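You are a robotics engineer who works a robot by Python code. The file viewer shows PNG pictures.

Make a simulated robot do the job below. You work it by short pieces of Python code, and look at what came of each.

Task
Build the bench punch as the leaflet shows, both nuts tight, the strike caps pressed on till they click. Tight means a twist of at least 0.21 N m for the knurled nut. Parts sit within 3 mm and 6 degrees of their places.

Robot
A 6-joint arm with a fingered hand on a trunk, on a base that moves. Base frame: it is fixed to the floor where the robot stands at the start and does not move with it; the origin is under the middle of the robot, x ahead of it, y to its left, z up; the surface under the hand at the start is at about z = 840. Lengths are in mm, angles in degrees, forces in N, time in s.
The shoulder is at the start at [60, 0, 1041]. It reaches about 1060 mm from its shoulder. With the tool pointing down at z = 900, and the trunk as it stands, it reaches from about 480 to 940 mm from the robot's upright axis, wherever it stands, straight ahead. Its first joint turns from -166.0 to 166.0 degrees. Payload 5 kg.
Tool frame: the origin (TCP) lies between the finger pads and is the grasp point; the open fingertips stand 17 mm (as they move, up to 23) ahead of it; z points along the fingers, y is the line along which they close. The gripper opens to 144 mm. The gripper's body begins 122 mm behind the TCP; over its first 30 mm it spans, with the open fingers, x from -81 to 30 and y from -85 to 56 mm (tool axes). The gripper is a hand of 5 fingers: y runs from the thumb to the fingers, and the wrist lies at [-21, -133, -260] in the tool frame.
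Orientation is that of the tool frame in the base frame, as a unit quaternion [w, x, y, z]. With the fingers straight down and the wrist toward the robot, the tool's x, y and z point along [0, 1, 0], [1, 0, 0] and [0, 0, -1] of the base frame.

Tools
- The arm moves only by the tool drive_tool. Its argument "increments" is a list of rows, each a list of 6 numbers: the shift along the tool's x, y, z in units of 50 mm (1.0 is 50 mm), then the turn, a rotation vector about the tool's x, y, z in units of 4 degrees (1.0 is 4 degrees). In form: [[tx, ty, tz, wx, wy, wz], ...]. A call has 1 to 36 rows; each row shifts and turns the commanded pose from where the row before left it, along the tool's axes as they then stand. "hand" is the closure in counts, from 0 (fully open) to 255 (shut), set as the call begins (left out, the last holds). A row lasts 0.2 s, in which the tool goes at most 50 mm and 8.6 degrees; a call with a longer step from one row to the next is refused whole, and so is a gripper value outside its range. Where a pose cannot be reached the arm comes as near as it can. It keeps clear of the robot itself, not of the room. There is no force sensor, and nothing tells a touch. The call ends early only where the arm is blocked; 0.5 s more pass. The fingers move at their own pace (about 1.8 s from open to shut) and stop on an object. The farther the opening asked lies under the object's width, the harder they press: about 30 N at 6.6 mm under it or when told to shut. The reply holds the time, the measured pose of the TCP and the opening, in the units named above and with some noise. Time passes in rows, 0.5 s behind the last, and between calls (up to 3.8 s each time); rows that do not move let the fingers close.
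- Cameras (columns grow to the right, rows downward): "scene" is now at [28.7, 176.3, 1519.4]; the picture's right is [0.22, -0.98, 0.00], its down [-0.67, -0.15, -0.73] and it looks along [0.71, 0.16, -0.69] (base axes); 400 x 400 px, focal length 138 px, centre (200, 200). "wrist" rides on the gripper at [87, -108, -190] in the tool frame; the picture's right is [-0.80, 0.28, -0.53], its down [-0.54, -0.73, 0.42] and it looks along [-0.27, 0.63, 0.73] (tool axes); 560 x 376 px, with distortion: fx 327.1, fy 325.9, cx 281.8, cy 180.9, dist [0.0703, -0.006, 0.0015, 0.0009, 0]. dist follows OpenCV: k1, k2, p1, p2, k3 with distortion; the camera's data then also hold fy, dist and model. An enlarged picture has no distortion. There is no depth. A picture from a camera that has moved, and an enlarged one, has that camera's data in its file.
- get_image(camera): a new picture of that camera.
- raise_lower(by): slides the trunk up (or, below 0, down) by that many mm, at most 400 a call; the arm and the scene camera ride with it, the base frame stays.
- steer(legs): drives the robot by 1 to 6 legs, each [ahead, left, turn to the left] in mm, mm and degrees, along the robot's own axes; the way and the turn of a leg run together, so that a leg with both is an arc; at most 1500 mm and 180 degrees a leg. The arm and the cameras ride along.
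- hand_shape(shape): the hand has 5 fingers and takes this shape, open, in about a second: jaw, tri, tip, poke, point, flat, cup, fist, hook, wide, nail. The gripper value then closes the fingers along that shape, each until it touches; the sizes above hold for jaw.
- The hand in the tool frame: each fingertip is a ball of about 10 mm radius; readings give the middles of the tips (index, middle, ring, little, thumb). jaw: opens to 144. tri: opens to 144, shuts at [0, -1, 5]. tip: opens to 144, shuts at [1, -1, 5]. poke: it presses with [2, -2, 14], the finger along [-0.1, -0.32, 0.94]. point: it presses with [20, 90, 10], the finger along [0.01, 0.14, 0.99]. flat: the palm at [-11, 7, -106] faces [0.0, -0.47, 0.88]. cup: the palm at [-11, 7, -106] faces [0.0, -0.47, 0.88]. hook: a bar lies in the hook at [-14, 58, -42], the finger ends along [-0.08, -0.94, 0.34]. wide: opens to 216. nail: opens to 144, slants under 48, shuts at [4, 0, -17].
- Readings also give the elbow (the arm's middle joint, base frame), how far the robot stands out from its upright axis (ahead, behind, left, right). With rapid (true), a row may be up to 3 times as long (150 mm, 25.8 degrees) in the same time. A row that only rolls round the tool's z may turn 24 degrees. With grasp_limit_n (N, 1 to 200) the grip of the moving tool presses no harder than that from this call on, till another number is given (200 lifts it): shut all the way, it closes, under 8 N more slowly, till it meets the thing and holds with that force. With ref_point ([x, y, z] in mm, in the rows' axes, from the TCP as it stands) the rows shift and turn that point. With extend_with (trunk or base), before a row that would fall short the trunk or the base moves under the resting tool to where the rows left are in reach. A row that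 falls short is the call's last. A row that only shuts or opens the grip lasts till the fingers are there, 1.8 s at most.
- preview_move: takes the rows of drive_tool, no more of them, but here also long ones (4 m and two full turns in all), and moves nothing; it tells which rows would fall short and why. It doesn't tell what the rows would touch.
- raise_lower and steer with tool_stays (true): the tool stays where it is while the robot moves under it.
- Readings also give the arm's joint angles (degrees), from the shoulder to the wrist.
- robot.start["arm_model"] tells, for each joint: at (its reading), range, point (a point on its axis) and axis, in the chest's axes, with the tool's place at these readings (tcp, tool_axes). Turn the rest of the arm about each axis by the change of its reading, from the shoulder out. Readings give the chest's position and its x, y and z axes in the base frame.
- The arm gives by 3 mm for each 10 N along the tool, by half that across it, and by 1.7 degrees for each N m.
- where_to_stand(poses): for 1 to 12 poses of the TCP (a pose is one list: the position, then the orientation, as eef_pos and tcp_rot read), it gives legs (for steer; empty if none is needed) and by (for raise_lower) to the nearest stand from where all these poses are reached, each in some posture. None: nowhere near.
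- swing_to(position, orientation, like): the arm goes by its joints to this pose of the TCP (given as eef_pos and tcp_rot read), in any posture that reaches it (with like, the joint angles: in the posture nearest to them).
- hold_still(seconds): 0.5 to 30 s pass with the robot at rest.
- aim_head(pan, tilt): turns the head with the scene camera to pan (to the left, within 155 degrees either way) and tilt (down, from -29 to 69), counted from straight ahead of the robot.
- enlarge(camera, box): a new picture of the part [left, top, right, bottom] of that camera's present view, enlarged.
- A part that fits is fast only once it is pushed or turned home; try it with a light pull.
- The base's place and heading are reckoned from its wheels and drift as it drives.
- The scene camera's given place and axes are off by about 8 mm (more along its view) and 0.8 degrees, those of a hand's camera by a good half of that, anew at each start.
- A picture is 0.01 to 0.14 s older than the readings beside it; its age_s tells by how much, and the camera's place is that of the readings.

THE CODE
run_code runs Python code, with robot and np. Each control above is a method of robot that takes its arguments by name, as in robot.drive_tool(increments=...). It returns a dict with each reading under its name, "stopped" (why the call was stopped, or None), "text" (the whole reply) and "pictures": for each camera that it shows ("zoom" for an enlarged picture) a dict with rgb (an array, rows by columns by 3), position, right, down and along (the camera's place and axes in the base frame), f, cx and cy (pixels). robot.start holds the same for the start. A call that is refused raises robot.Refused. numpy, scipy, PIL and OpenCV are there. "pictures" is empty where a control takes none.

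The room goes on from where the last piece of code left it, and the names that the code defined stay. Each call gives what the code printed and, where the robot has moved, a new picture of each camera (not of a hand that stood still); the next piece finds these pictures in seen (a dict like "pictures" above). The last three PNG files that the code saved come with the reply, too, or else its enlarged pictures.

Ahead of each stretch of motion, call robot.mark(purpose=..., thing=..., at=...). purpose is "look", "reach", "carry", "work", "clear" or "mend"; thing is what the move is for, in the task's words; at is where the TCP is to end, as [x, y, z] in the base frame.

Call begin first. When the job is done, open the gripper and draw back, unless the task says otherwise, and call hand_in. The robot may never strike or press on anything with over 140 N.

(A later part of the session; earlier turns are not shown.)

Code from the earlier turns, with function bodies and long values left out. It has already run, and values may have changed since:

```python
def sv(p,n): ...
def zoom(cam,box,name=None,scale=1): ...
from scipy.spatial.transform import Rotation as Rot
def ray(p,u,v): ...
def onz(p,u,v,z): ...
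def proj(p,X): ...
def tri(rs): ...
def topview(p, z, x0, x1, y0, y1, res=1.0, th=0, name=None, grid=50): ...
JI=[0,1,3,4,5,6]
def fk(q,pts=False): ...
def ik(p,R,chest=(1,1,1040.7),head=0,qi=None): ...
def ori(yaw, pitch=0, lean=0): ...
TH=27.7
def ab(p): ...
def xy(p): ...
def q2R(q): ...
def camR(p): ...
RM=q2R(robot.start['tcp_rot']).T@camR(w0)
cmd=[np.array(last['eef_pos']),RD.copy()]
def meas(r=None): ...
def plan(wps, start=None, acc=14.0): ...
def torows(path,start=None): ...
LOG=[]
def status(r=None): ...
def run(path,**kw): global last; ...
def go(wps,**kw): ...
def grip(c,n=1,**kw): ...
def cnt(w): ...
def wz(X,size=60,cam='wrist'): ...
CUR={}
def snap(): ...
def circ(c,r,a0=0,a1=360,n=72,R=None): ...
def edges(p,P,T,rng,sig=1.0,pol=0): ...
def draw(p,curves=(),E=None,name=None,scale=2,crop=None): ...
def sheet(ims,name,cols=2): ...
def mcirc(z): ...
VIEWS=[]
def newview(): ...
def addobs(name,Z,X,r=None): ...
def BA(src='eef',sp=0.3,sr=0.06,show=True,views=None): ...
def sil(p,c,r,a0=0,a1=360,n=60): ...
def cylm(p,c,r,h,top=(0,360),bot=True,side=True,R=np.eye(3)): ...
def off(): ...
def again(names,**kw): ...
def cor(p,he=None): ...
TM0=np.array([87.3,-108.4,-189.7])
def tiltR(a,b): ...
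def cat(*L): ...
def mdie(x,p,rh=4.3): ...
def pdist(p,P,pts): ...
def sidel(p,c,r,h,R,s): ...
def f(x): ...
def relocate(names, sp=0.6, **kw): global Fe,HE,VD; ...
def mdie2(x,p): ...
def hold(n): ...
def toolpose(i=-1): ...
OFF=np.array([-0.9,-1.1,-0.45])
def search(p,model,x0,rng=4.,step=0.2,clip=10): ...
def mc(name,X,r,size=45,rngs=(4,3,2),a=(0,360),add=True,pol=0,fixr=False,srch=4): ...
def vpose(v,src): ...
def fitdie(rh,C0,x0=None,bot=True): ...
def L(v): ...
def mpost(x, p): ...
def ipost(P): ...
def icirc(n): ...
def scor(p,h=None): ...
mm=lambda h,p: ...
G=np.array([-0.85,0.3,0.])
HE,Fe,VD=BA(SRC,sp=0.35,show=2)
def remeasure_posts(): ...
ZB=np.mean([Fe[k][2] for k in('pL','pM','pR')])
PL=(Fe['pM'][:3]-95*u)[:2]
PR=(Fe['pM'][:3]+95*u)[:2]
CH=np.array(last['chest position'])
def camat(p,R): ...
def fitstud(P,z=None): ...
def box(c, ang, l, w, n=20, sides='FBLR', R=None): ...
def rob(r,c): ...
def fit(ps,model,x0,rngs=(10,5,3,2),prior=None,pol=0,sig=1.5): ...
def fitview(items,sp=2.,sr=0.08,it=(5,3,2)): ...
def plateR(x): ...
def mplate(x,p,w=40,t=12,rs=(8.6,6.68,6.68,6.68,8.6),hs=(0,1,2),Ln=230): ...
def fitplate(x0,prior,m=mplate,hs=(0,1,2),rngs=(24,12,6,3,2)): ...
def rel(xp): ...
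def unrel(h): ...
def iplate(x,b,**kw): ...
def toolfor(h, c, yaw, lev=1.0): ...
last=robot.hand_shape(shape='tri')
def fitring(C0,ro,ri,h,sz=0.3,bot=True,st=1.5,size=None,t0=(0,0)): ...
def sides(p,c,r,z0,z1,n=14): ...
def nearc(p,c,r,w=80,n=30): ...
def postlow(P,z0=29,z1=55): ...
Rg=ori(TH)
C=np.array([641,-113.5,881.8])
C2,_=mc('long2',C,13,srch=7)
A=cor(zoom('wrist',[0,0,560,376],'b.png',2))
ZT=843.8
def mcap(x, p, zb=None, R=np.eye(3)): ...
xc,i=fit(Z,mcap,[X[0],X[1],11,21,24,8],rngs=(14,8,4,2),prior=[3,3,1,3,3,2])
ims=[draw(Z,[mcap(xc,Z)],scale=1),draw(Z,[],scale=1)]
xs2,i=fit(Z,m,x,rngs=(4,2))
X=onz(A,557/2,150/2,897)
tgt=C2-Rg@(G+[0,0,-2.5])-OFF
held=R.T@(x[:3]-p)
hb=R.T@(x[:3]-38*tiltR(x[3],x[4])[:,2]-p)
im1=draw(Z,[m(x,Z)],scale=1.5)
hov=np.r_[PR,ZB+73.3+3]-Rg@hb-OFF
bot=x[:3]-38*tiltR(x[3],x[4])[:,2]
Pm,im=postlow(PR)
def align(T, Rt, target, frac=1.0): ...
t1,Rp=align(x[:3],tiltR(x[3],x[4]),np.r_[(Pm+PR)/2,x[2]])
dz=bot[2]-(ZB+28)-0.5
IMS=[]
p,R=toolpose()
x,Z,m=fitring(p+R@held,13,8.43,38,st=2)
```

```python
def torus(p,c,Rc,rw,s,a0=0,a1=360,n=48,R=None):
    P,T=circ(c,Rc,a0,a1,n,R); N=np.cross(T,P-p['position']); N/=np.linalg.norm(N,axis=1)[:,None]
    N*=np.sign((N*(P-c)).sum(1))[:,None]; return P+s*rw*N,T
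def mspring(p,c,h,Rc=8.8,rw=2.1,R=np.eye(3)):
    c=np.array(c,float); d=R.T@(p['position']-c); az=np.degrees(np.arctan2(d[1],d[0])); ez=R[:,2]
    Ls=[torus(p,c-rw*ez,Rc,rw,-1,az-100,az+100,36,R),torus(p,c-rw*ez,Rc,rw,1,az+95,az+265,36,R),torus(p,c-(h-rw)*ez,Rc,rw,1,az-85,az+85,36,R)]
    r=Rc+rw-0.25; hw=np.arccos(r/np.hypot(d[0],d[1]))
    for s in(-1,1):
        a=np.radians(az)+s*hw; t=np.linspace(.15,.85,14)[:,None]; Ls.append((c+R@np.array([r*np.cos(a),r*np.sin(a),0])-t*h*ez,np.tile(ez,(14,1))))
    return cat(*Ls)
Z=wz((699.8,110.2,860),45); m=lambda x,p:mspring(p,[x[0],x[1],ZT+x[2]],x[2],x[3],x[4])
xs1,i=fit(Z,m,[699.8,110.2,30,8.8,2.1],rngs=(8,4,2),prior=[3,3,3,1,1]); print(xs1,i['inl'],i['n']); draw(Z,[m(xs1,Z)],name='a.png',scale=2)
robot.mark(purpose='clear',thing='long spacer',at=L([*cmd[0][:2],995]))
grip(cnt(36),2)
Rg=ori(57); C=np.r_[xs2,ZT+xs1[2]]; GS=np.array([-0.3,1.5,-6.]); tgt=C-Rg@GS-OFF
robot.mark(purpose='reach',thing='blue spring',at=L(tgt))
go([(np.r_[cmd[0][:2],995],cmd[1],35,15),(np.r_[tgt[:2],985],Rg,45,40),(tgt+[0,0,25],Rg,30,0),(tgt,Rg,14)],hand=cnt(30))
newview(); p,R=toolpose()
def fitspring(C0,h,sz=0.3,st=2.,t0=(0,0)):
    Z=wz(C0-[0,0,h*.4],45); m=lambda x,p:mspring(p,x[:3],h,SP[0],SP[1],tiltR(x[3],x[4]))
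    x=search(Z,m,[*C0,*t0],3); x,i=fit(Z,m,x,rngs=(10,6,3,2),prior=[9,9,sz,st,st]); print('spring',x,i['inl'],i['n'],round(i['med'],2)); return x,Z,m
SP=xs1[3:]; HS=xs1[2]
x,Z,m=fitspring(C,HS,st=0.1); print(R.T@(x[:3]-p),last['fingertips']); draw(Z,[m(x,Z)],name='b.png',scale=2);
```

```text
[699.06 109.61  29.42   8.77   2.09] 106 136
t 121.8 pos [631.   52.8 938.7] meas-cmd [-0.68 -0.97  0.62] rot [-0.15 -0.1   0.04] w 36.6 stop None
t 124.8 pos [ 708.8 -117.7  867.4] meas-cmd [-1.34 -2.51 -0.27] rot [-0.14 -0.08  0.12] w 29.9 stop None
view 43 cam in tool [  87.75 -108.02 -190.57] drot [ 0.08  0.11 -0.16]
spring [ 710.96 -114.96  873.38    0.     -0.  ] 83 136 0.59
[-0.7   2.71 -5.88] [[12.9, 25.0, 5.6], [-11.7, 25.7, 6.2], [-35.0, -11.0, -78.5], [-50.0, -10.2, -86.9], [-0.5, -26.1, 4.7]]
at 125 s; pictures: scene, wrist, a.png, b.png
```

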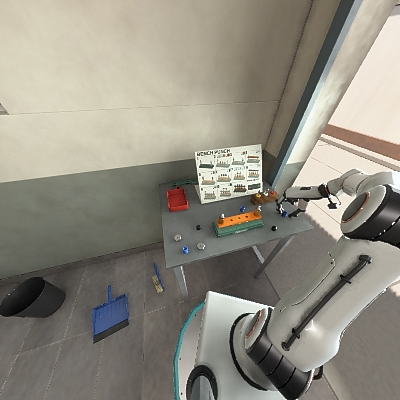

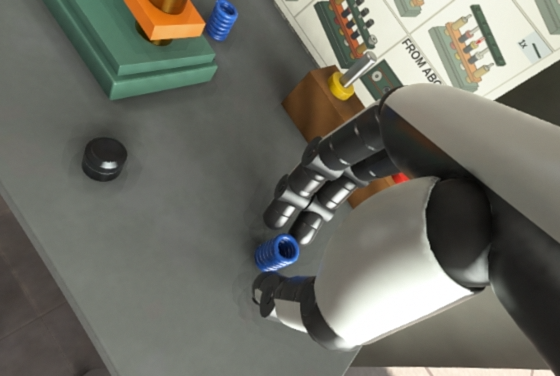

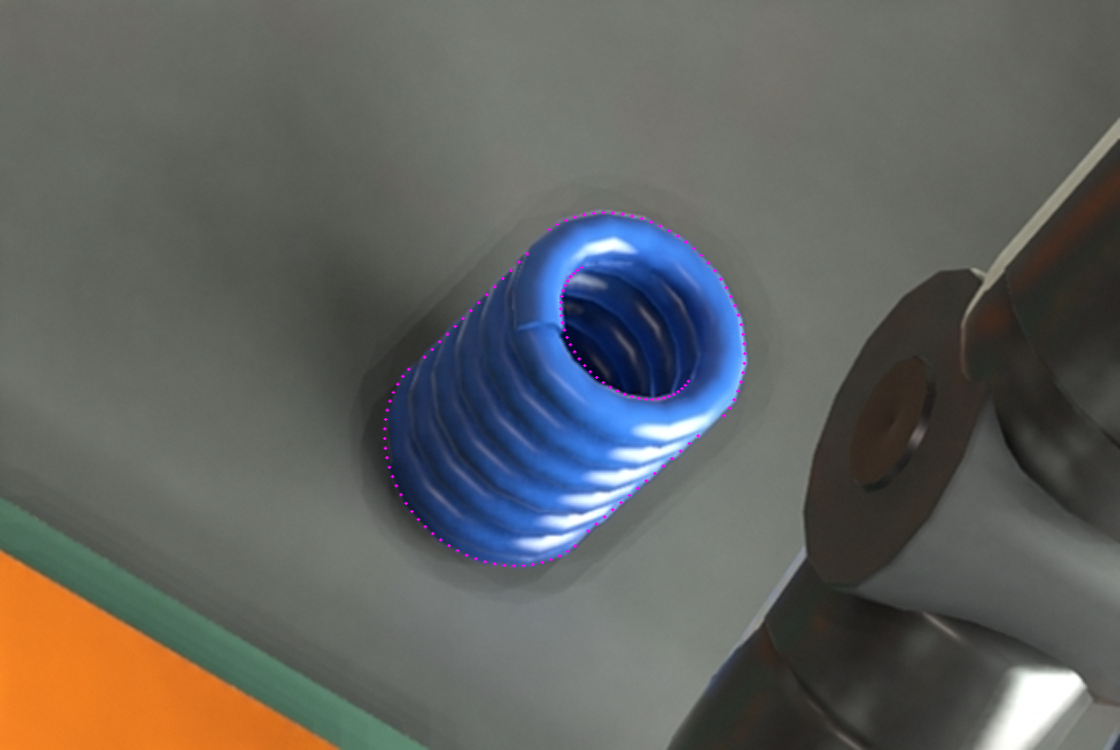

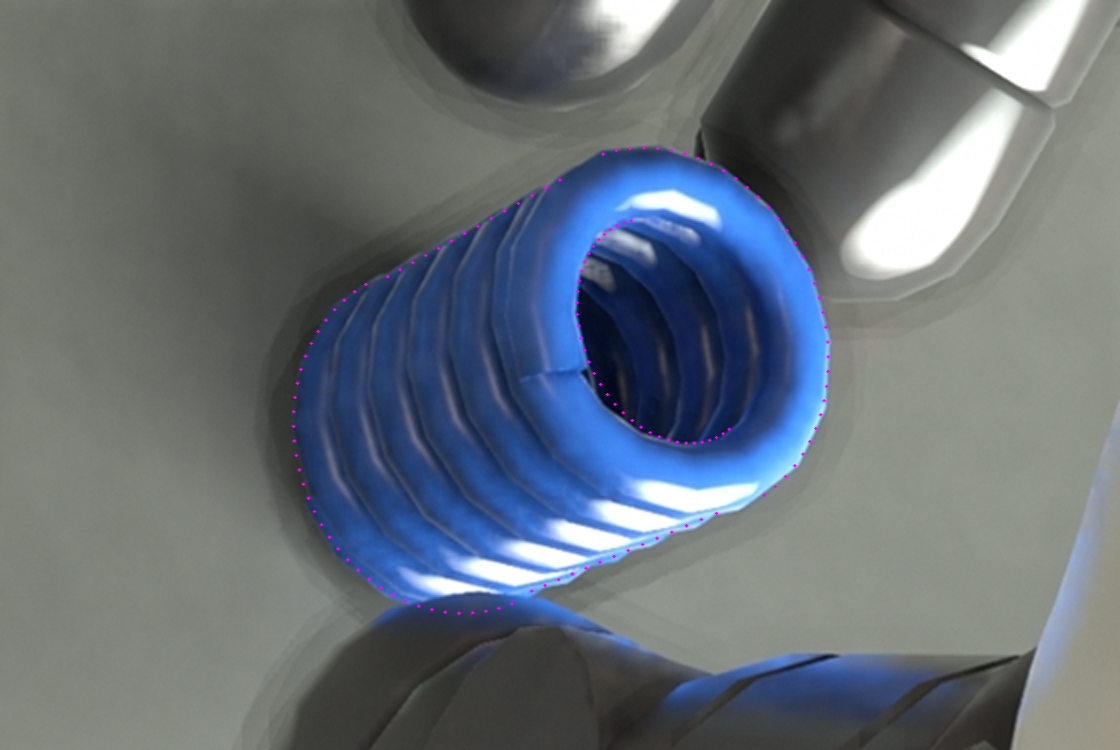

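```python
run([(cmd[0]+R@np.array([-0.7,0.8,0]),cmd[1])]*5,hand=255,grasp_limit_n=7); print(last['fingertips'])
newview(); p,R=toolpose(); HS=29.2
x,Z,m=fitspring(x[:3],HS); held=R.T@(x[:3]-p); Rh=R.T@tiltR(x[3],x[4]); print(held)
im1=draw(Z,[m(x,Z)],scale=1.5); ZP44=wz((795,30,905),70); sheet([im1,draw(ZP44,[],scale=1.5)],'a.png',1)
```

```text
t 126.2 pos [ 711.  -118.   866.7] meas-cmd [-0.16 -3.09 -0.97] rot [-0.14 -0.08  0.12] w 13.9 stop None
[[13.3, 16.3, 6.4], [-12.2, 15.5, 4.8], [-34.3, -10.2, -83.6], [-51.4, -10.3, -93.4], [-0.2, -20.1, 3.8]]
view 44 cam in tool [  88.27 -109.07 -189.97] drot [ 0.14  0.05 -0.13]
spring [ 709.7  -115.57  873.41   -0.73    0.9 ] 83 136 0.48
[ 1.23  0.86 -6.37]
at 126 s; pictures: scene, wrist, a.png
```

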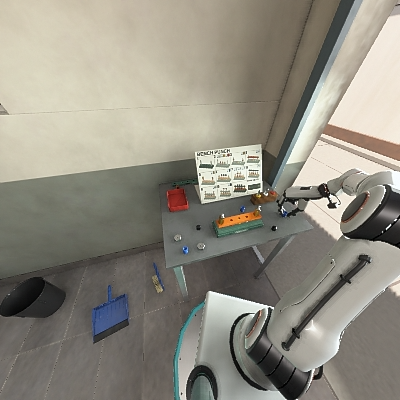

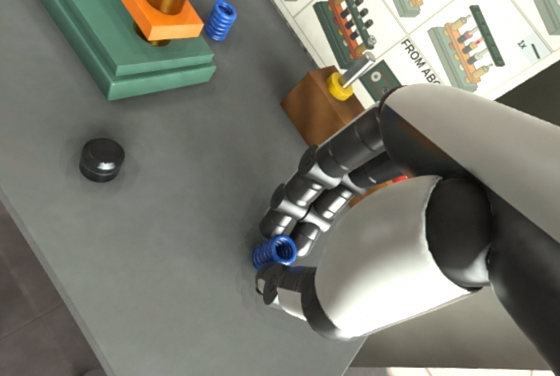

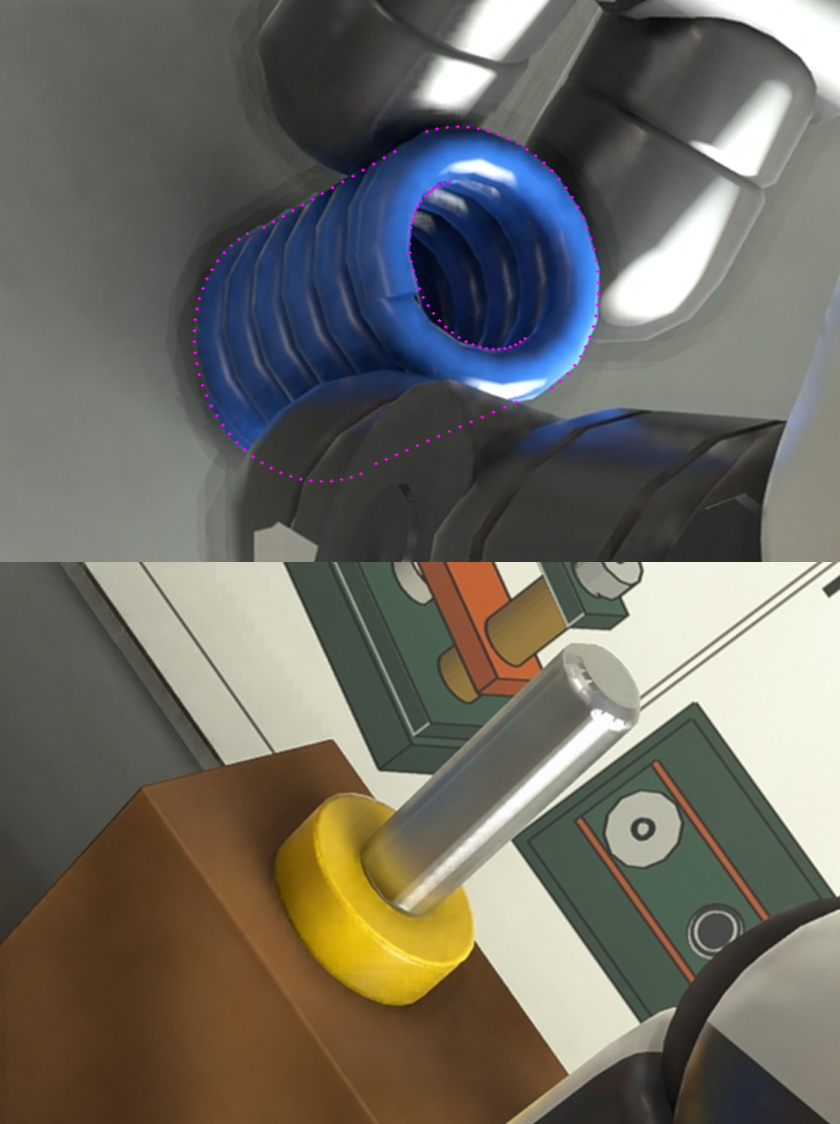

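```python
ZO=ZB+28
def spring_hover(hole,Rp,via,gap=2.5):
    global x,bot,Z,m
    hb=held+HS*np.array([0,0,1.])*0-HS*Rh[:,2]
    hov=np.r_[Fe[hole][:2],ZO+gap]-Rp@hb-OFF
    robot.mark(purpose='carry',thing='blue spring',at=L(hov-[0,0,gap]))
    go(via+[(np.r_[hov[:2],1000],Rp,42,18),(hov+[0,0,15],Rp,25,0),(hov,Rp,10)])
    newview()
def spring_meas(anchors):
    global x,bot,Z,m,IMS
    IMS=[]; relocate(anchors,sp=0.5,srch=2); p,R=toolpose(); t=np.degrees(Rot.from_matrix(R@Rh).as_rotvec()); e=(R@Rh)[:,2]
    x,Z,m=fitspring(p+R@held,HS,t0=(np.degrees(-e[1]),np.degrees(e[0]))); bot=x[:3]-HS*tiltR(x[3],x[4])[:,2]; print('bot',bot,R.T@(x[:3]-p),p-cmd[0]-OFF,last['fingertips'])
spring_hover('hR',Rg,[(np.r_[cmd[0][:2],1000],Rg,40,60)])
spring_meas(['hL','hM']); print(Fe['hR'],Fe['hM'],Fe['hL'],ZO)
draw(Z,[m(x,Z),circ(Fe['hR'][:3],6.68)],name='a.png',scale=1.5); draw(wz(cmd[0],100,'scene'),[],name='b.png',scale=2);
```

```text
t 129.5 pos [607.7  98.6 927.3] meas-cmd [-0.93  0.32 -0.21] rot [-0.14 -0.08  0.12] w 11.6 stop None
view 45 cam in tool [  86.46 -108.73 -190.37] drot [-0.01  0.15 -0.17]
hL [568.9  172.56 901.59] r 6.69 60 / 72 0.25
hM [587.81 135.16 902.44] r 6.66 60 / 72 0.31
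view corr [ 0.    0.    0.01 -0.04  0.06  0.05] HE [-0.35  0.28  0.12 -1.59 -2.91  0.71]
spring [607.8   99.01 933.61   0.36   2.4 ] 89 136 0.49
bot [606.58  99.19 904.43] [ 0.67  1.19 -6.29] [-0.02  0.46  0.27] [[11.3, 15.6, 5.9], [-12.8, 14.6, 6.1], [-35.4, -7.2, -91.3], [-52.8, -7.5, -99.1], [-1.3, -18.8, 3.9]]
[607.15  98.22 902.57   6.57] [588.39 135.67 901.47   6.69] [569.15 173.01 901.1    6.7 ] 901.7373621906518
at 129 s; pictures: scene, wrist, a.png, b.png
```

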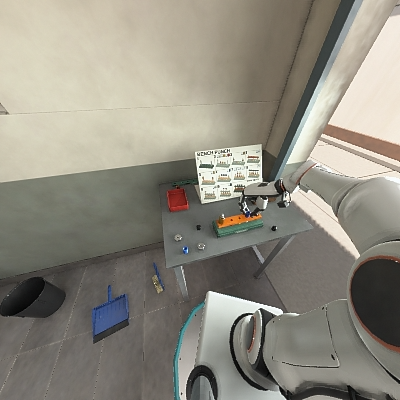

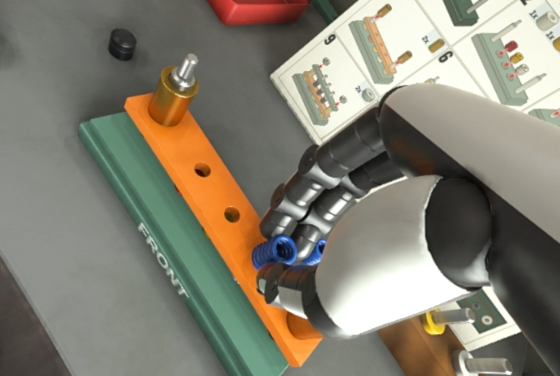

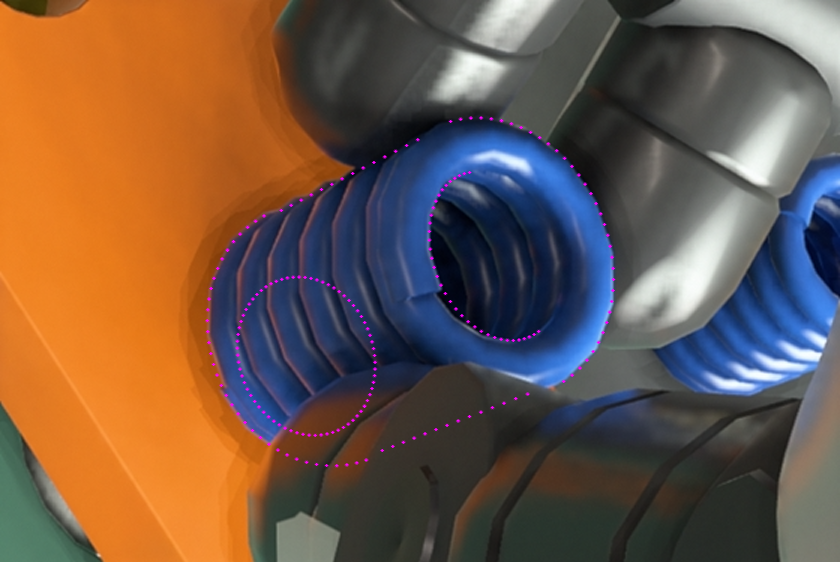

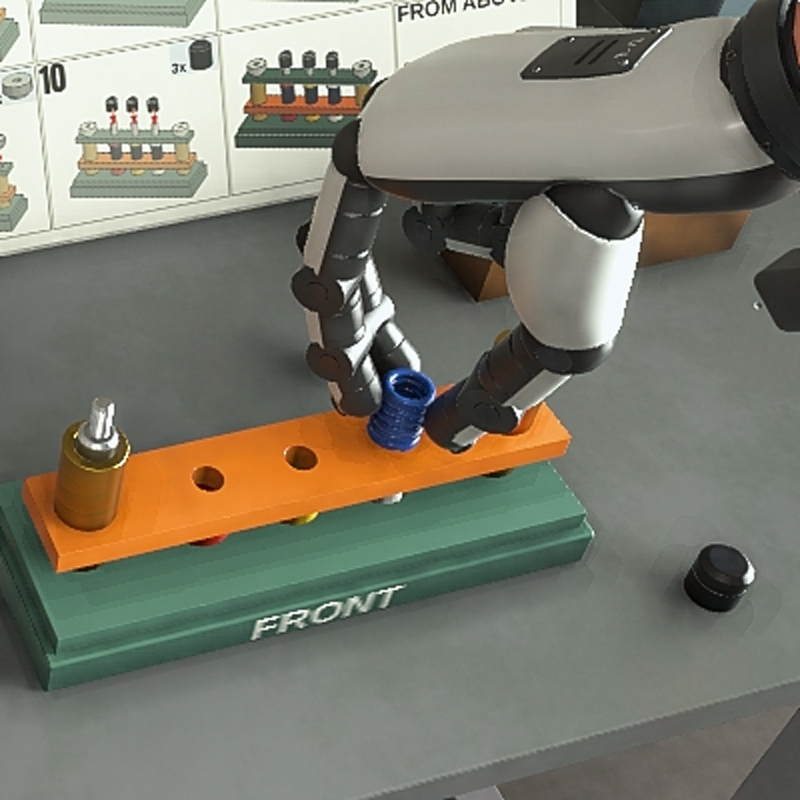

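```python
HL=Fe['hL'][:2].copy();HM=Fe['hM'][:2].copy();HR=2*HM-HL
def setdown(bot,Rt,P,z,frac=0.8,extra=0.5):
    t1,Rp=align(bot,Rt,np.r_[P,bot[2]],frac); dz=bot[2]-z+extra; print(t1-cmd[0],dz)
    go([(t1-[0,0,0.5],Rp,4,0),(t1-[0,0,dz],Rp,2)])
setdown(bot,tiltR(x[3],x[4]),HR,ZO)
robot.mark(purpose='clear',thing='blue spring',at=L([*cmd[0][:2],995]))
grip(cnt(30),2)
newview(); IMS=[]; relocate(['hL','hM'],sp=0.5,srch=2)
x,Z,m=fitspring(np.r_[HR,ZO+HS],HS,st=1); print(x[:2]-HR)
draw(Z,[m(x,Z)],name='a.png',scale=1.5);
```

```text
[ 0.28 -0.74  0.03] 3.1973230575641765
t 130.8 pos [609.1  97.2 924.2] meas-cmd [ 0.19 -0.34 -0.14] rot [-0.01  0.1   0.01] w 11.7 stop None
t 132.7 pos [608.9  97.1 923.9] meas-cmd [-0.01 -0.44 -0.44] rot [-0.01  0.1   0.01] w 28.3 stop None
view 46 cam in tool [  88.66 -110.12 -189.84] drot [-0.    0.09  0.03]
hL [569.2  172.51 901.1 ] r 6.71 60 / 72 0.23
hM [588.42 135.18 901.47] r 6.69 58 / 72 0.3
view corr [ 0.01  0.    0.01 -0.06  0.23  0.03] HE [-0.36  0.28  0.12 -1.43 -3.05  0.58]
spring [607.4   98.57 931.01  -0.18   0.29] 101 136 0.53
[-0.22  0.23]
at 133 s; pictures: scene, wrist, a.png
```

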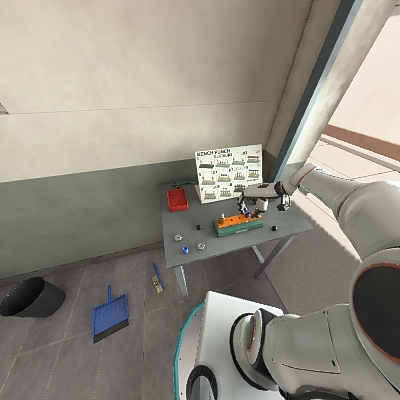

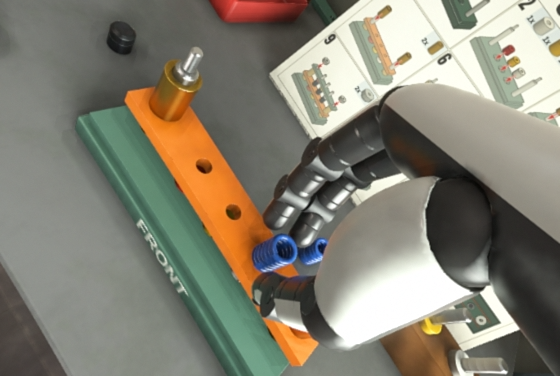

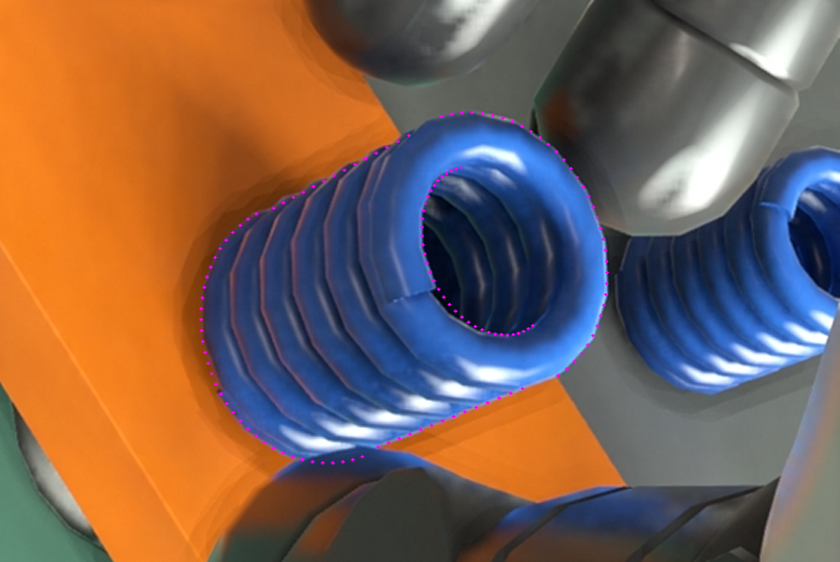

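```python
Rg=ori(92); C=np.array([699.3,109.9,ZT+HS]); GS=np.array([0.2,1.2,-5.]); tgt=C-Rg@GS-OFF
print(ik(tgt,Rg,chest=CH,qi=np.array(last['joint angles'])[JI]))
robot.mark(purpose='reach',thing='blue spring',at=L(tgt))
go([(np.r_[cmd[0][:2],995],cmd[1],35,12),(np.r_[tgt[:2],995],Rg,42,25),(tgt+[0,0,25],Rg,30,0),(tgt,Rg,12)],hand=cnt(30))
newview(); p,R=toolpose()
x,Z,m=fitspring(C,HS,st=0.1); print(R.T@(x[:3]-p),last['fingertips'],p-cmd[0]-OFF); draw(Z,[m(x,Z)],name='b.png',scale=1);
draw(wz(cmd[0],100,'scene'),[],name='a.png',scale=2);
```

```text
(array([   7.72,   23.93,   89.9 ,   10.32,   91.55, -139.3 ]), np.float64(6.615561860038619e-13))
t 136.0 pos [701.  109.2 867.3] meas-cmd [ 0.56 -0.61 -1.15] rot [-0.11 -0.   -0.28] w 28.3 stop None
view 47 cam in tool [  88.5  -108.87 -189.48] drot [0.04 0.09 0.02]
spring [698.9  109.62 873.18  -0.03   0.01] 84 136 0.74
[ 0.9   0.79 -5.62] [[11.0, 25.1, 5.7], [-13.6, 24.7, 6.4], [-34.6, -9.9, -78.8], [-52.7, -12.0, -88.5], [0.6, -26.4, 3.8]] [ 0.27  0.14 -0.43]
at 136 s; pictures: scene, wrist, b.png, a.png
```

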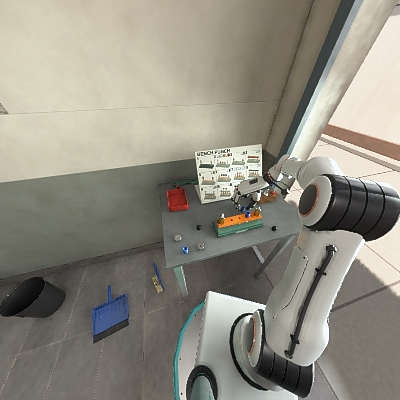

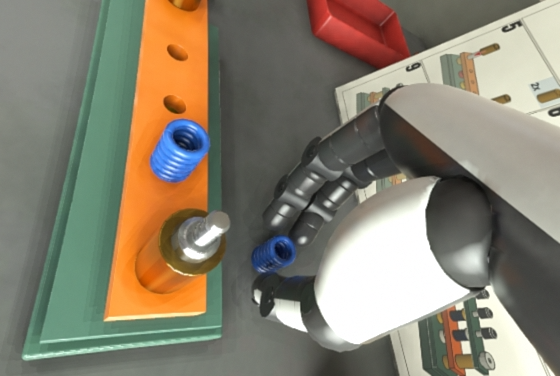

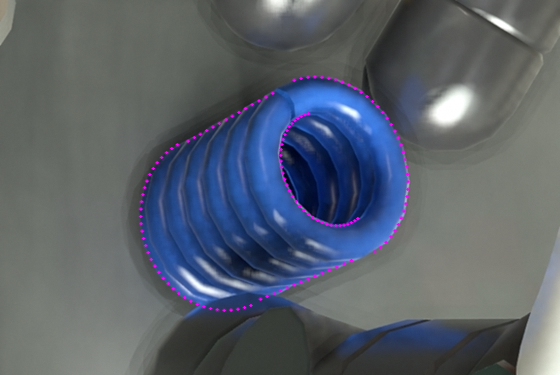

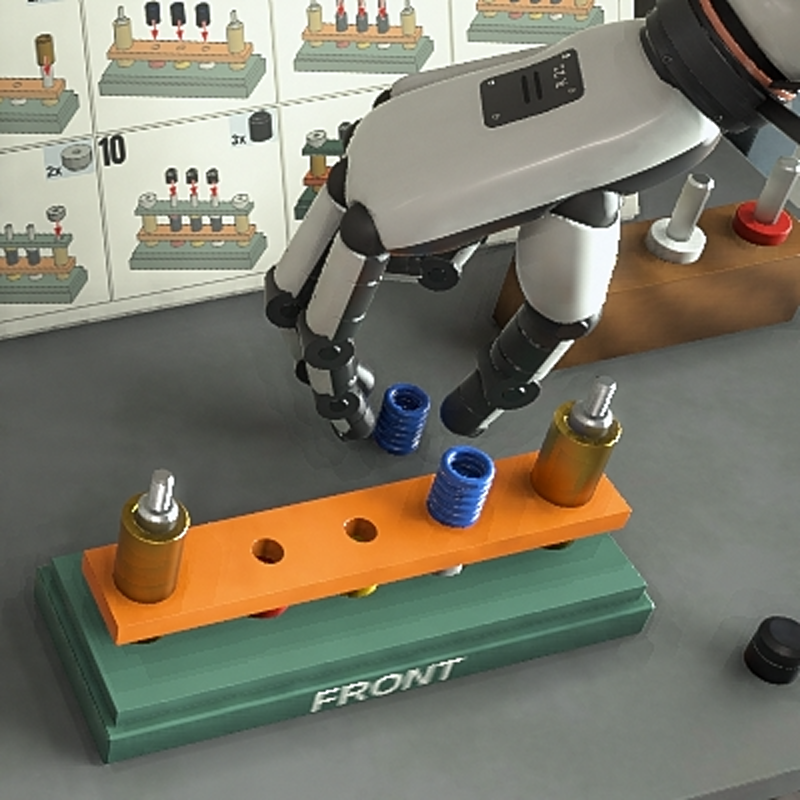

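```python
run([(cmd[0]+R@np.array([0.9,-0.2,0]),cmd[1])]*5,hand=255,grasp_limit_n=7); print(last['fingertips'])
newview(); p,R=toolpose()
x,Z,m=fitspring(x[:3],HS); held=R.T@(x[:3]-p); Rh=R.T@tiltR(x[3],x[4]); print(held)
im1=draw(Z,[m(x,Z)],scale=1.5)
assert 7<last['width']<20 and abs(x[3])<5 and abs(x[4])<5
spring_hover('hM',ori(42),[(np.r_[cmd[0][:2],1000],Rg,40,20)])
spring_meas(['hL']); print(HM)
sheet([im1,draw(Z,[m(x,Z),circ(Fe['hM'][:3],6.68)],scale=1.5)],'a.png',1)
```

```text
t 138.1 pos [699.1 108.9 867.5] meas-cmd [-0.45 -0.68 -0.95] rot [-0.11 -0.12 -0.28] w 10.4 stop None
[[13.0, 14.5, 5.9], [-12.6, 14.4, 4.6], [-35.8, -7.9, -91.6], [-51.7, -9.1, -100.3], [0.3, -16.9, 3.9]]
view 48 cam in tool [  87.26 -110.21 -190.15] drot [0.07 0.17 0.04]
spring [699.39 110.51 873.3   -1.62  -0.76] 79 136 0.59
[-0.75  2.25 -5.45]
t 141.9 pos [587.2 137.7 928.6] meas-cmd [-0.51  1.04  0.18] rot [-0.36  0.04 -0.05] w 10.4 stop None
view 49 cam in tool [  86.28 -111.25 -189.95] drot [ 0.09  0.09 -0.03]
hL [569.6  172.66 900.99] r 6.58 70 / 72 0.27
view corr [ 0.01  0.    0.   -0.12  0.08  0.12] HE [-0.36  0.29  0.12 -1.43 -3.02  0.61]
spring [588.49 137.08 934.02  -1.97   0.29] 75 136 0.58
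bot [588.34 136.07 904.84] [-0.64  2.27 -5.61] [-0.45  0.45  0.45] [[13.0, 14.5, 5.9], [-12.6, 14.4, 4.6], [-35.8, -6.8, -93.0], [-52.7, -8.1, -100.1], [0.3, -16.9, 3.9]]
[588.39 135.67]
at 142 s; pictures: scene, wrist, a.png
```

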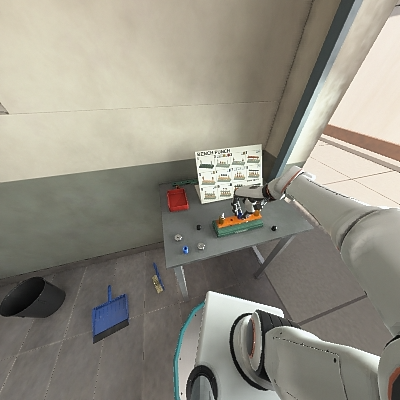

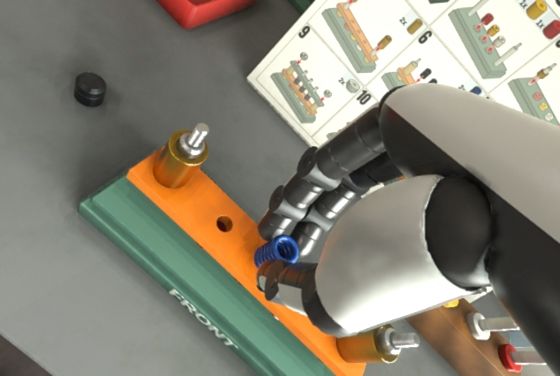

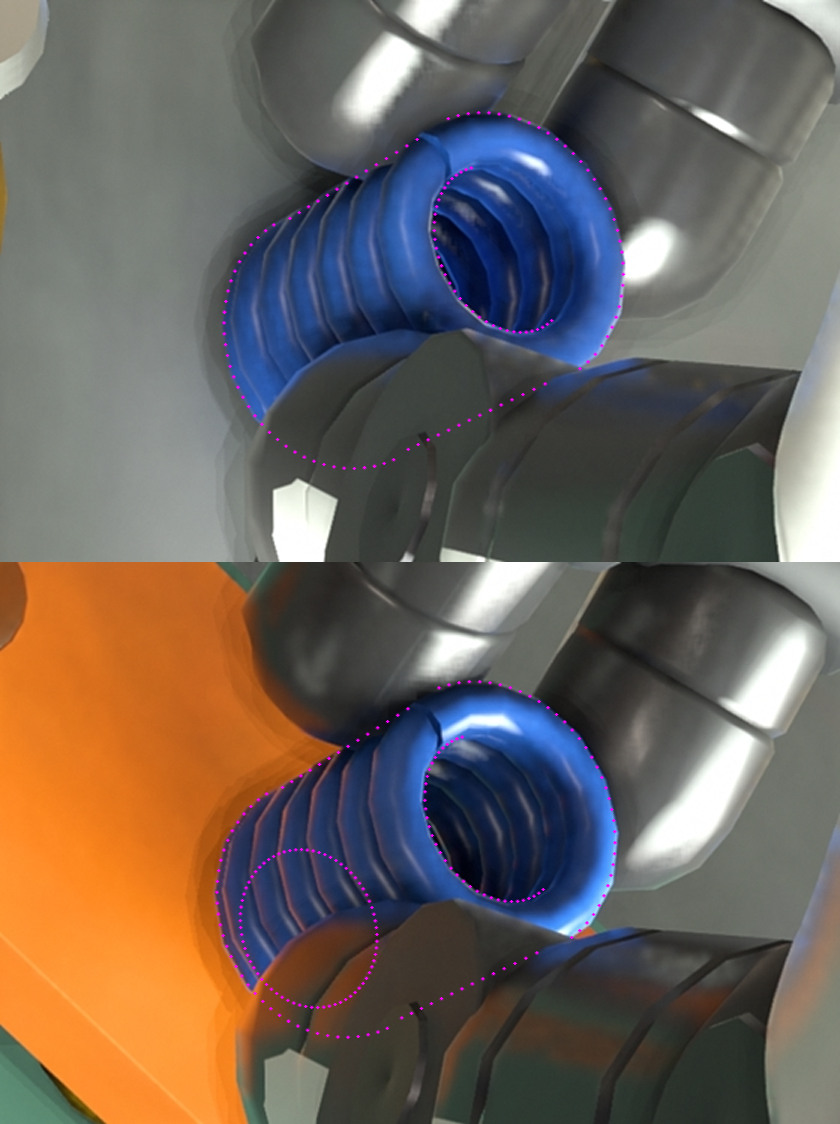

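```python
setdown(bot,tiltR(x[3],x[4]),HM,ZO)
robot.mark(purpose='clear',thing='blue spring',at=L([*cmd[0][:2],995]))
grip(cnt(30),2)
newview(); IMS=[]; relocate(['hL'],sp=0.5,srch=2)
x,Z,m=fitspring(np.r_[HM,ZO+HS],HS,st=1); print(x[:2]-HM); im1=draw(Z,[m(x,Z)],scale=1)
assert np.linalg.norm(x[:2]-HM)<1.5
Rg=ori(12); C=np.array([392.5,356.5,ZT+HS]); tgt=C-Rg@GS-OFF
print(ik(tgt,Rg,chest=CH))
robot.mark(purpose='reach',thing='blue spring',at=L(tgt))
go([(np.r_[cmd[0][:2],1000],cmd[1],35,15),((500,245,1000),ori(25),48,50),(tgt+[0,0,45],Rg,40)],hand=cnt(31))
newview(); p,R=toolpose()
Z=wz(C-[0,0,12],45); m=lambda x,p:mspring(p,[x[0],x[1],C[2]],HS,SP[0],SP[1]); x0=search(Z,m,C[:2],7)
x,Z,m=fitspring(np.r_[x0,C[2]],HS,st=0.1); print(R.T@(x[:3]-p)); sheet([im1,draw(Z,[m(x,Z)],scale=1)],'a.png')
A=cor(zoom('wrist',[0,0,560,376],'b.png',2))
```

```text
[-0.05 -1.05 -0.02] 3.6000885955238573
t 143.0 pos [587.1 136.3 925.5] meas-cmd [-0.56  0.69  0.7 ] rot [ 0.06  0.25 -0.15] w 9.6 stop None
t 144.9 pos [587.  136.3 925.4] meas-cmd [-0.66  0.69  0.6 ] rot [ 0.06  0.25 -0.15] w 27.4 stop None
view 50 cam in tool [  86.71 -110.9  -189.3 ] drot [-0.09  0.07  0.11]
hL [569.04 172.04 901.77] r 6.58 63 / 72 0.41
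view corr [ 0.02 -0.    0.01 -0.02  0.28  0.18] HE [-0.36  0.29  0.12 -1.61 -2.87  0.86]
spring [587.84 135.54 931.08  -0.25   0.31] 99 136 0.56
[-0.55 -0.14]
(array([-67.56, -23.11, 141.89, -57.28,  54.78,  67.09]), np.float64(2.989014310039118e-13))
t 147.2 pos [519.7 220.2 997.2] meas-cmd [ 127.43 -136.95   83.75] rot [ 0.32  0.03 16.82] w 27.8 stop None
view 51 cam in tool [  87.05 -109.8  -189.98] drot [-0.03  0.07  0.02]
spring [383.53 364.93 873.    -0.     0.  ] 5 136 0.64
[101.59 -25.54  82.71]
at 147 s; pictures: scene, wrist, a.png, b.png
```

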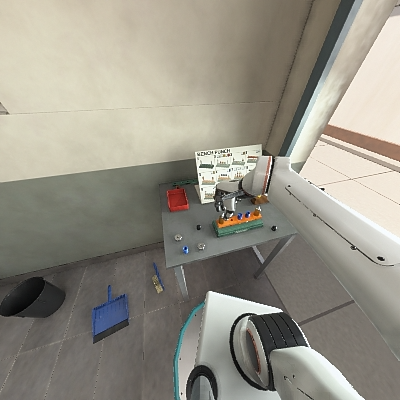

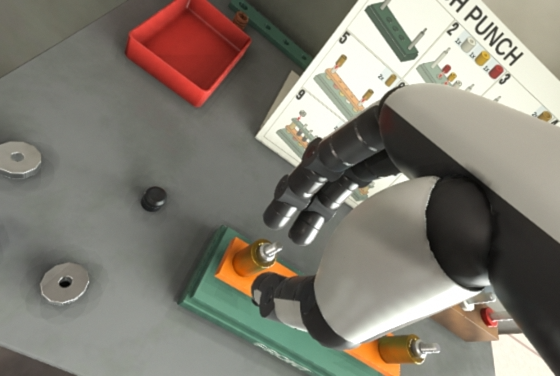

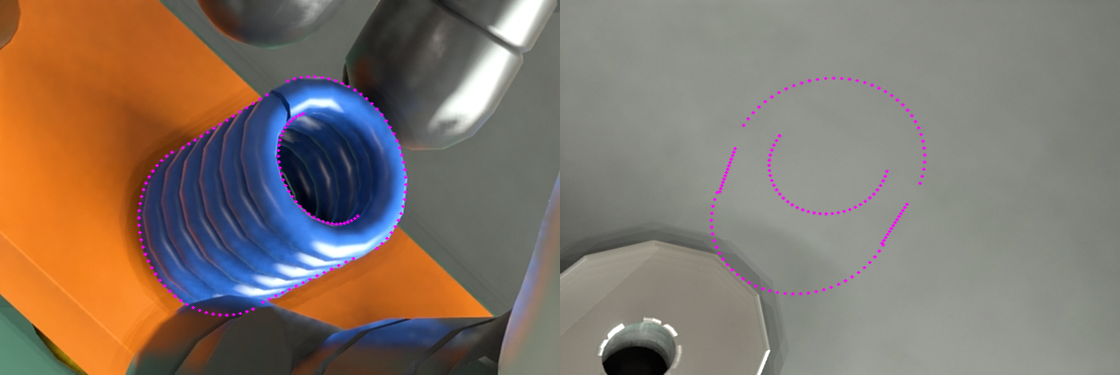

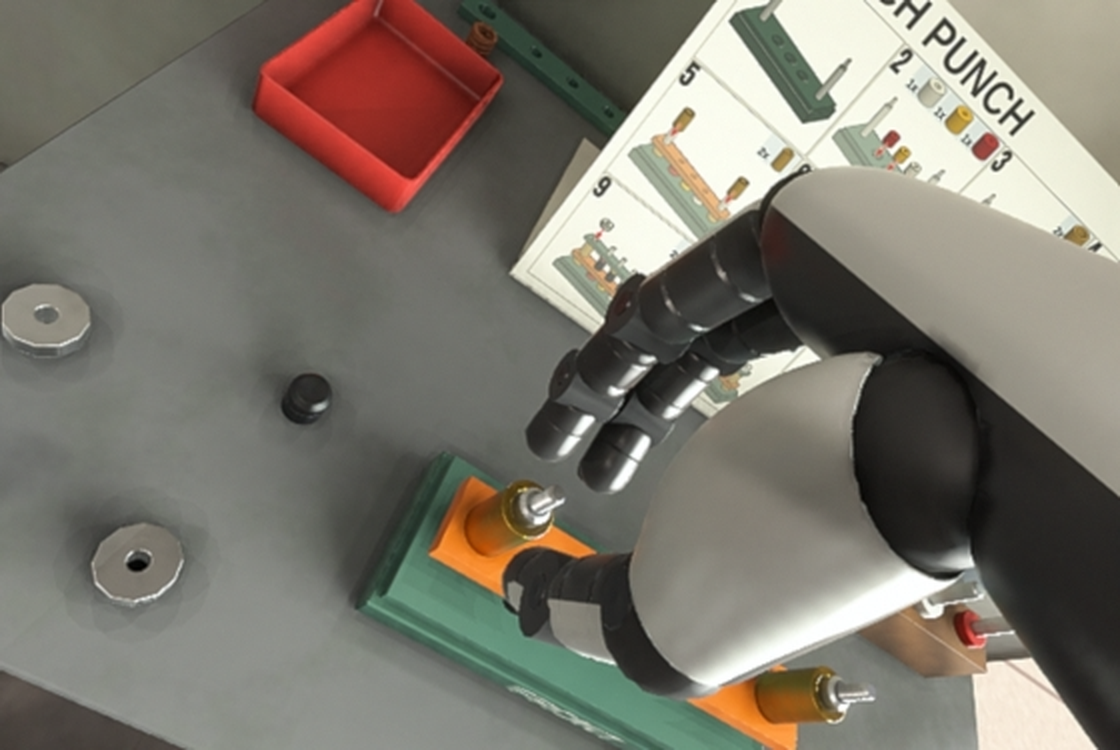

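```python
print(last['text']); print({k:v for k,v in last.items() if k not in('text','pictures')}.keys()); print(CUR['scene']['position'])
```

```text
time_s: 147.2
eef_pos: [519.7, 220.2, 997.2]
tcp_rot: [-0.002, 0.509, 0.861, 0.002]
width: 27.8
shape: tri
fingertips: [[12.2, 25.5, 6.2], [-13.5, 26.8, 5.8], [-34.6, -10.2, -79.7], [-51.6, -11.4, -86.7], [-0.2, -26.7, 5.0]]
joint angles: [-17.7, -30.7, 0.0, 128.5, -4.5, 53.7, -29.6]
elbow: [22.2, 12.7, 1275.5]
out of reach, approached as far as the arm can: row 6 (row 6: the arm would meet the robot's body; short by 21.0 mm and 2.0 degrees)
joints allow a turn about the tool's z of: [0.0, -100.0]
trunk travel left (down, up): [-360.0, 230.0]
robot x, y, heading: [100.9, 53.4, -0.2]
stands out: [501.0, 319.0, 319.0, 319.0]
chest position: [101.4, 55.7, 950.9]
chest axes: [[1.0, -0.0003, -0.0001], [0.0003, 1.0, -0.0006], [0.0001, 0.0006, 1.0]]
head pan, tilt: [12.5, 43.2]
dict_keys(['stopped', 'time_s', 'eef_pos', 'tcp_rot', 'width', 'shape', 'fingertips', 'joint angles', 'elbow', 'out of reach, approached as far as the arm can', "joints allow a turn about the tool's z of", 'trunk travel left (down, up)', 'robot x, y, heading', 'stands out', 'chest position', 'chest axes', 'head pan, tilt'])
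[ 128.9  230.3 1429.5]
at 147 s; pictures: none, as the robot has not moved
```

```python
def run(path,**kw):
    global last
    rows=torows(path)
    for i in range(0,len(rows),36):
        r=robot.drive_tool(increments=rows[i:i+36],**kw); last=r; kw={}
        j=min(i+36,len(rows))-1; cmd[0],cmd[1]=path[j][0].copy(),path[j][1].copy()
        LOG.append((r['time_s'],cmd[0].copy(),cmd[1].copy(),meas(r),r['width']))
        if r['stopped'] or any('out of reach' in k for k in r): print('STOPPED',r['text']); status(); raise RuntimeError('stopped')
    status(); return r
def prev(wps,start=None):
    rows=torows(plan(wps,start),start); r=robot.preview_move(increments=rows[:36]); return r['text']
v=VIEWS[-1]; Rt=v['cR']@RM.T; pe=0.6*(v['cp']-Rt@TM0)+0.4*v['p']
cmd[0]=pe-OFF; cmd[1]=Rt.copy(); v['cmd']=(cmd[0].copy(),cmd[1].copy())
def itop(P): return (np.r_[P,ZB+75],45,lambda p:cat(circ([*P,ZB+90.75],2.98,n=30),sides(p,P,4,ZB+78,ZB+88,8),cylm(p,[*P,ZB+66],13,38,top=(-110,110))))
ims=fitview([itop(PL),itop(PR)],it=(12,6,3,2),sp=1.5); p,R=toolpose(); print(p,pe); cmd[0]=p-OFF
VD[len(VIEWS)-1]=VD[len(VIEWS)-1]; 
IMS=[]
def mnut(x,p,zb=None,R=np.eye(3)):
    c=np.array([x[0],x[1],(ZT if zb is None else zb)+x[3]]); return cat(cylm(p,c,x[2],x[3],R=R),circ(c,x[4],n=40,R=R))
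A=cor(A)
for uv in((139,561),(46,314)):
    X=onz(A,uv[0]/2,uv[1]/2,ZT+12); Z=wz(X,45); xn,i=fit(Z,mnut,[X[0],X[1],17,12,4.5],rngs=(12,6,3),prior=[3,3,2,3,1]); print('nut',xn,i['inl'],i['n']); IMS.append(draw(Z,[mnut(xn,Z)],scale=1))
X=onz(A,311/2,391/2,ZT+23); Z=wz(X-[0,0,10],40); xcl,i=fit(Z,mcap,[X[0],X[1],11,18.5,23,8.5],rngs=(10,6,3,2),prior=[3,3,.2,1,1,.5]); print('capL',xcl,i['inl']); IMS.append(draw(Z,[mcap(xcl,Z)],scale=1))
sheet(ims+IMS,'a.png')
print(prev([((505,300,990),ori(20),40,50),(tgt+[0,0,45],Rg,40),(tgt,Rg,20)]))
```

```text
view fit [ 0.02  0.01 -0.15 -0.76 -0.31  0.27] inl 182 277
[518.03 219.04 997.5 ] [518.9  219.65 997.27]
nut [426.94 295.05  15.66  11.95   4.41] 83 136
nut [446.62 412.96  15.79  11.09   4.41] 74 136
capL [525.68 327.75  10.72  19.04  22.91   8.72] 76
every row is in reach
fingertips at the last pose, as now bent (base frame): [[415.0, 373.0, 863.0], [421.0, 348.0, 863.0], [390.0, 319.0, 948.0], [392.0, 302.0, 956.0], [367.0, 350.0, 864.0]]
at 147 s; pictures: scene, wrist, a.png
```

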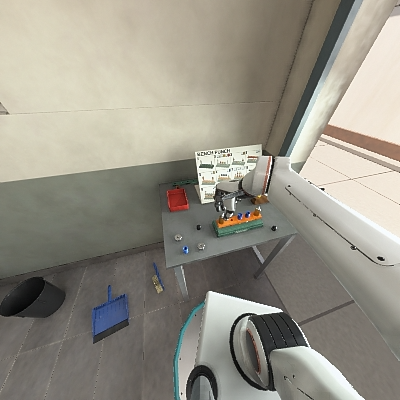

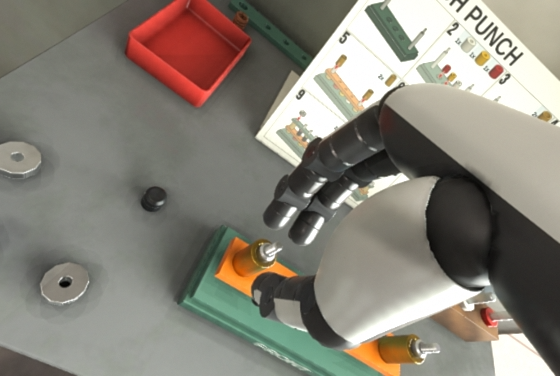

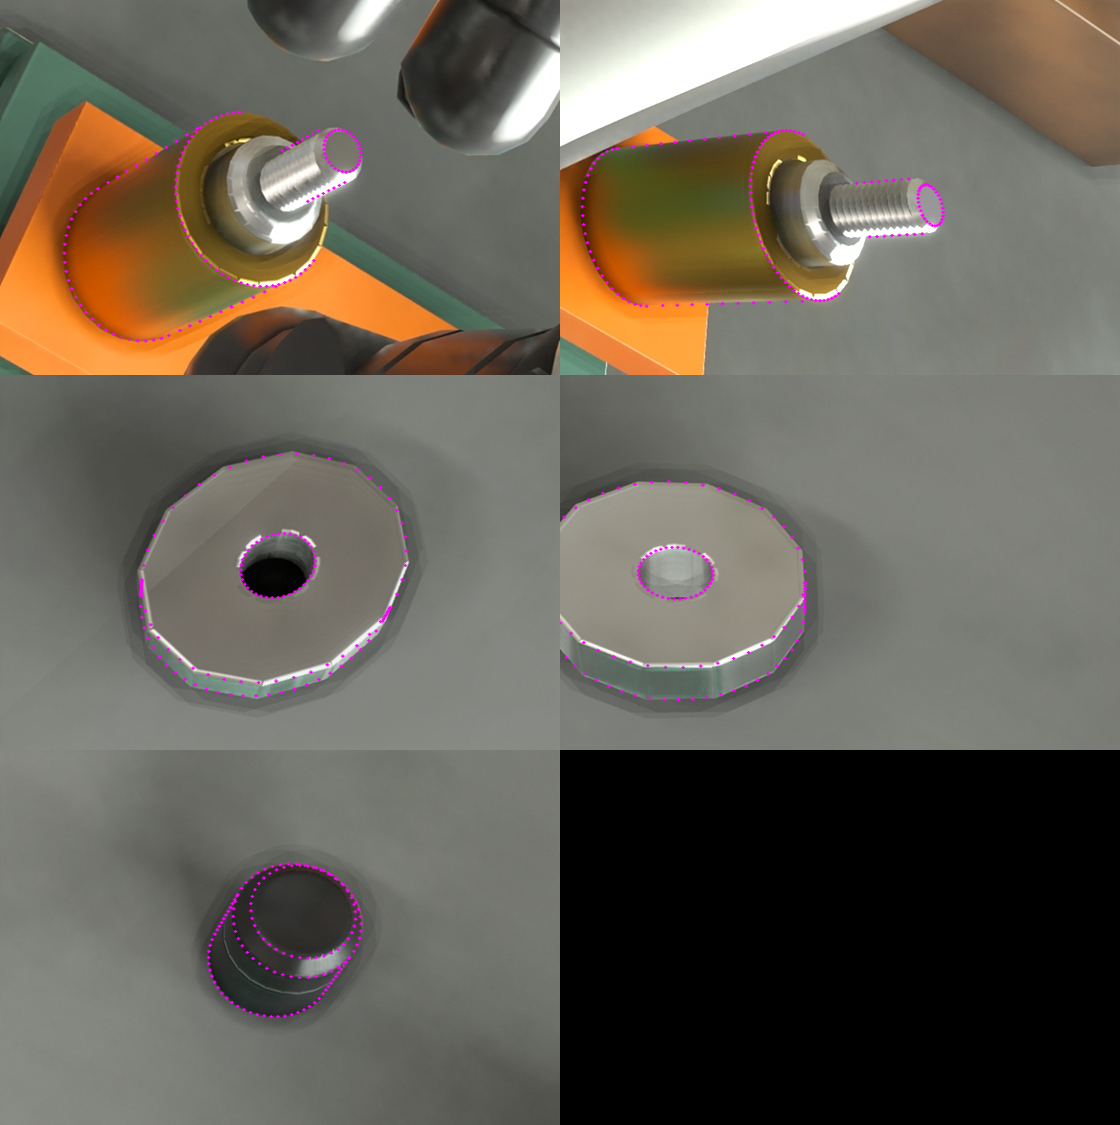

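```python
NUT2=np.array([426.9,295.05]);NUT1=np.array([446.6,413.0]);CAPL=xcl[:2].copy();CAPR=xc[:2].copy()
robot.mark(purpose='reach',thing='blue spring',at=L(tgt))
go([((505,300,990),ori(20),40,50),(tgt+[0,0,45],Rg,40)],hand=cnt(31))
newview(); p,R=toolpose(); print(last['joint angles'])
Z=wz(C-[0,0,12],45); m=lambda x,p:mspring(p,[x[0],x[1],C[2]],HS,SP[0],SP[1]); x0=search(Z,m,C[:2],7)
x,Z,m=fitspring(np.r_[x0,C[2]],HS,st=0.1); print(R.T@(x[:3]-p),p-cmd[0]-OFF); draw(Z,[m(x,Z)],name='a.png',scale=1);
```

```text
t 149.6 pos [392.4 355.5 913.7] meas-cmd [ 0.13 -1.65  0.25] rot [ 0.18 -0.14  0.34] w 27.8 stop None
view 52 cam in tool [  86.41 -109.59 -188.83] drot [ 0.03 -0.06 -0.11]
[-67.2, -26.9, 0.0, 137.9, -55.1, 61.2, 58.2]
spring [392.03 357.53 873.05   0.01   0.03] 102 136 0.57
[ 1.88  0.7  40.07] [ 0.25 -0.66  0.11]
at 150 s; pictures: scene, wrist, a.png
```

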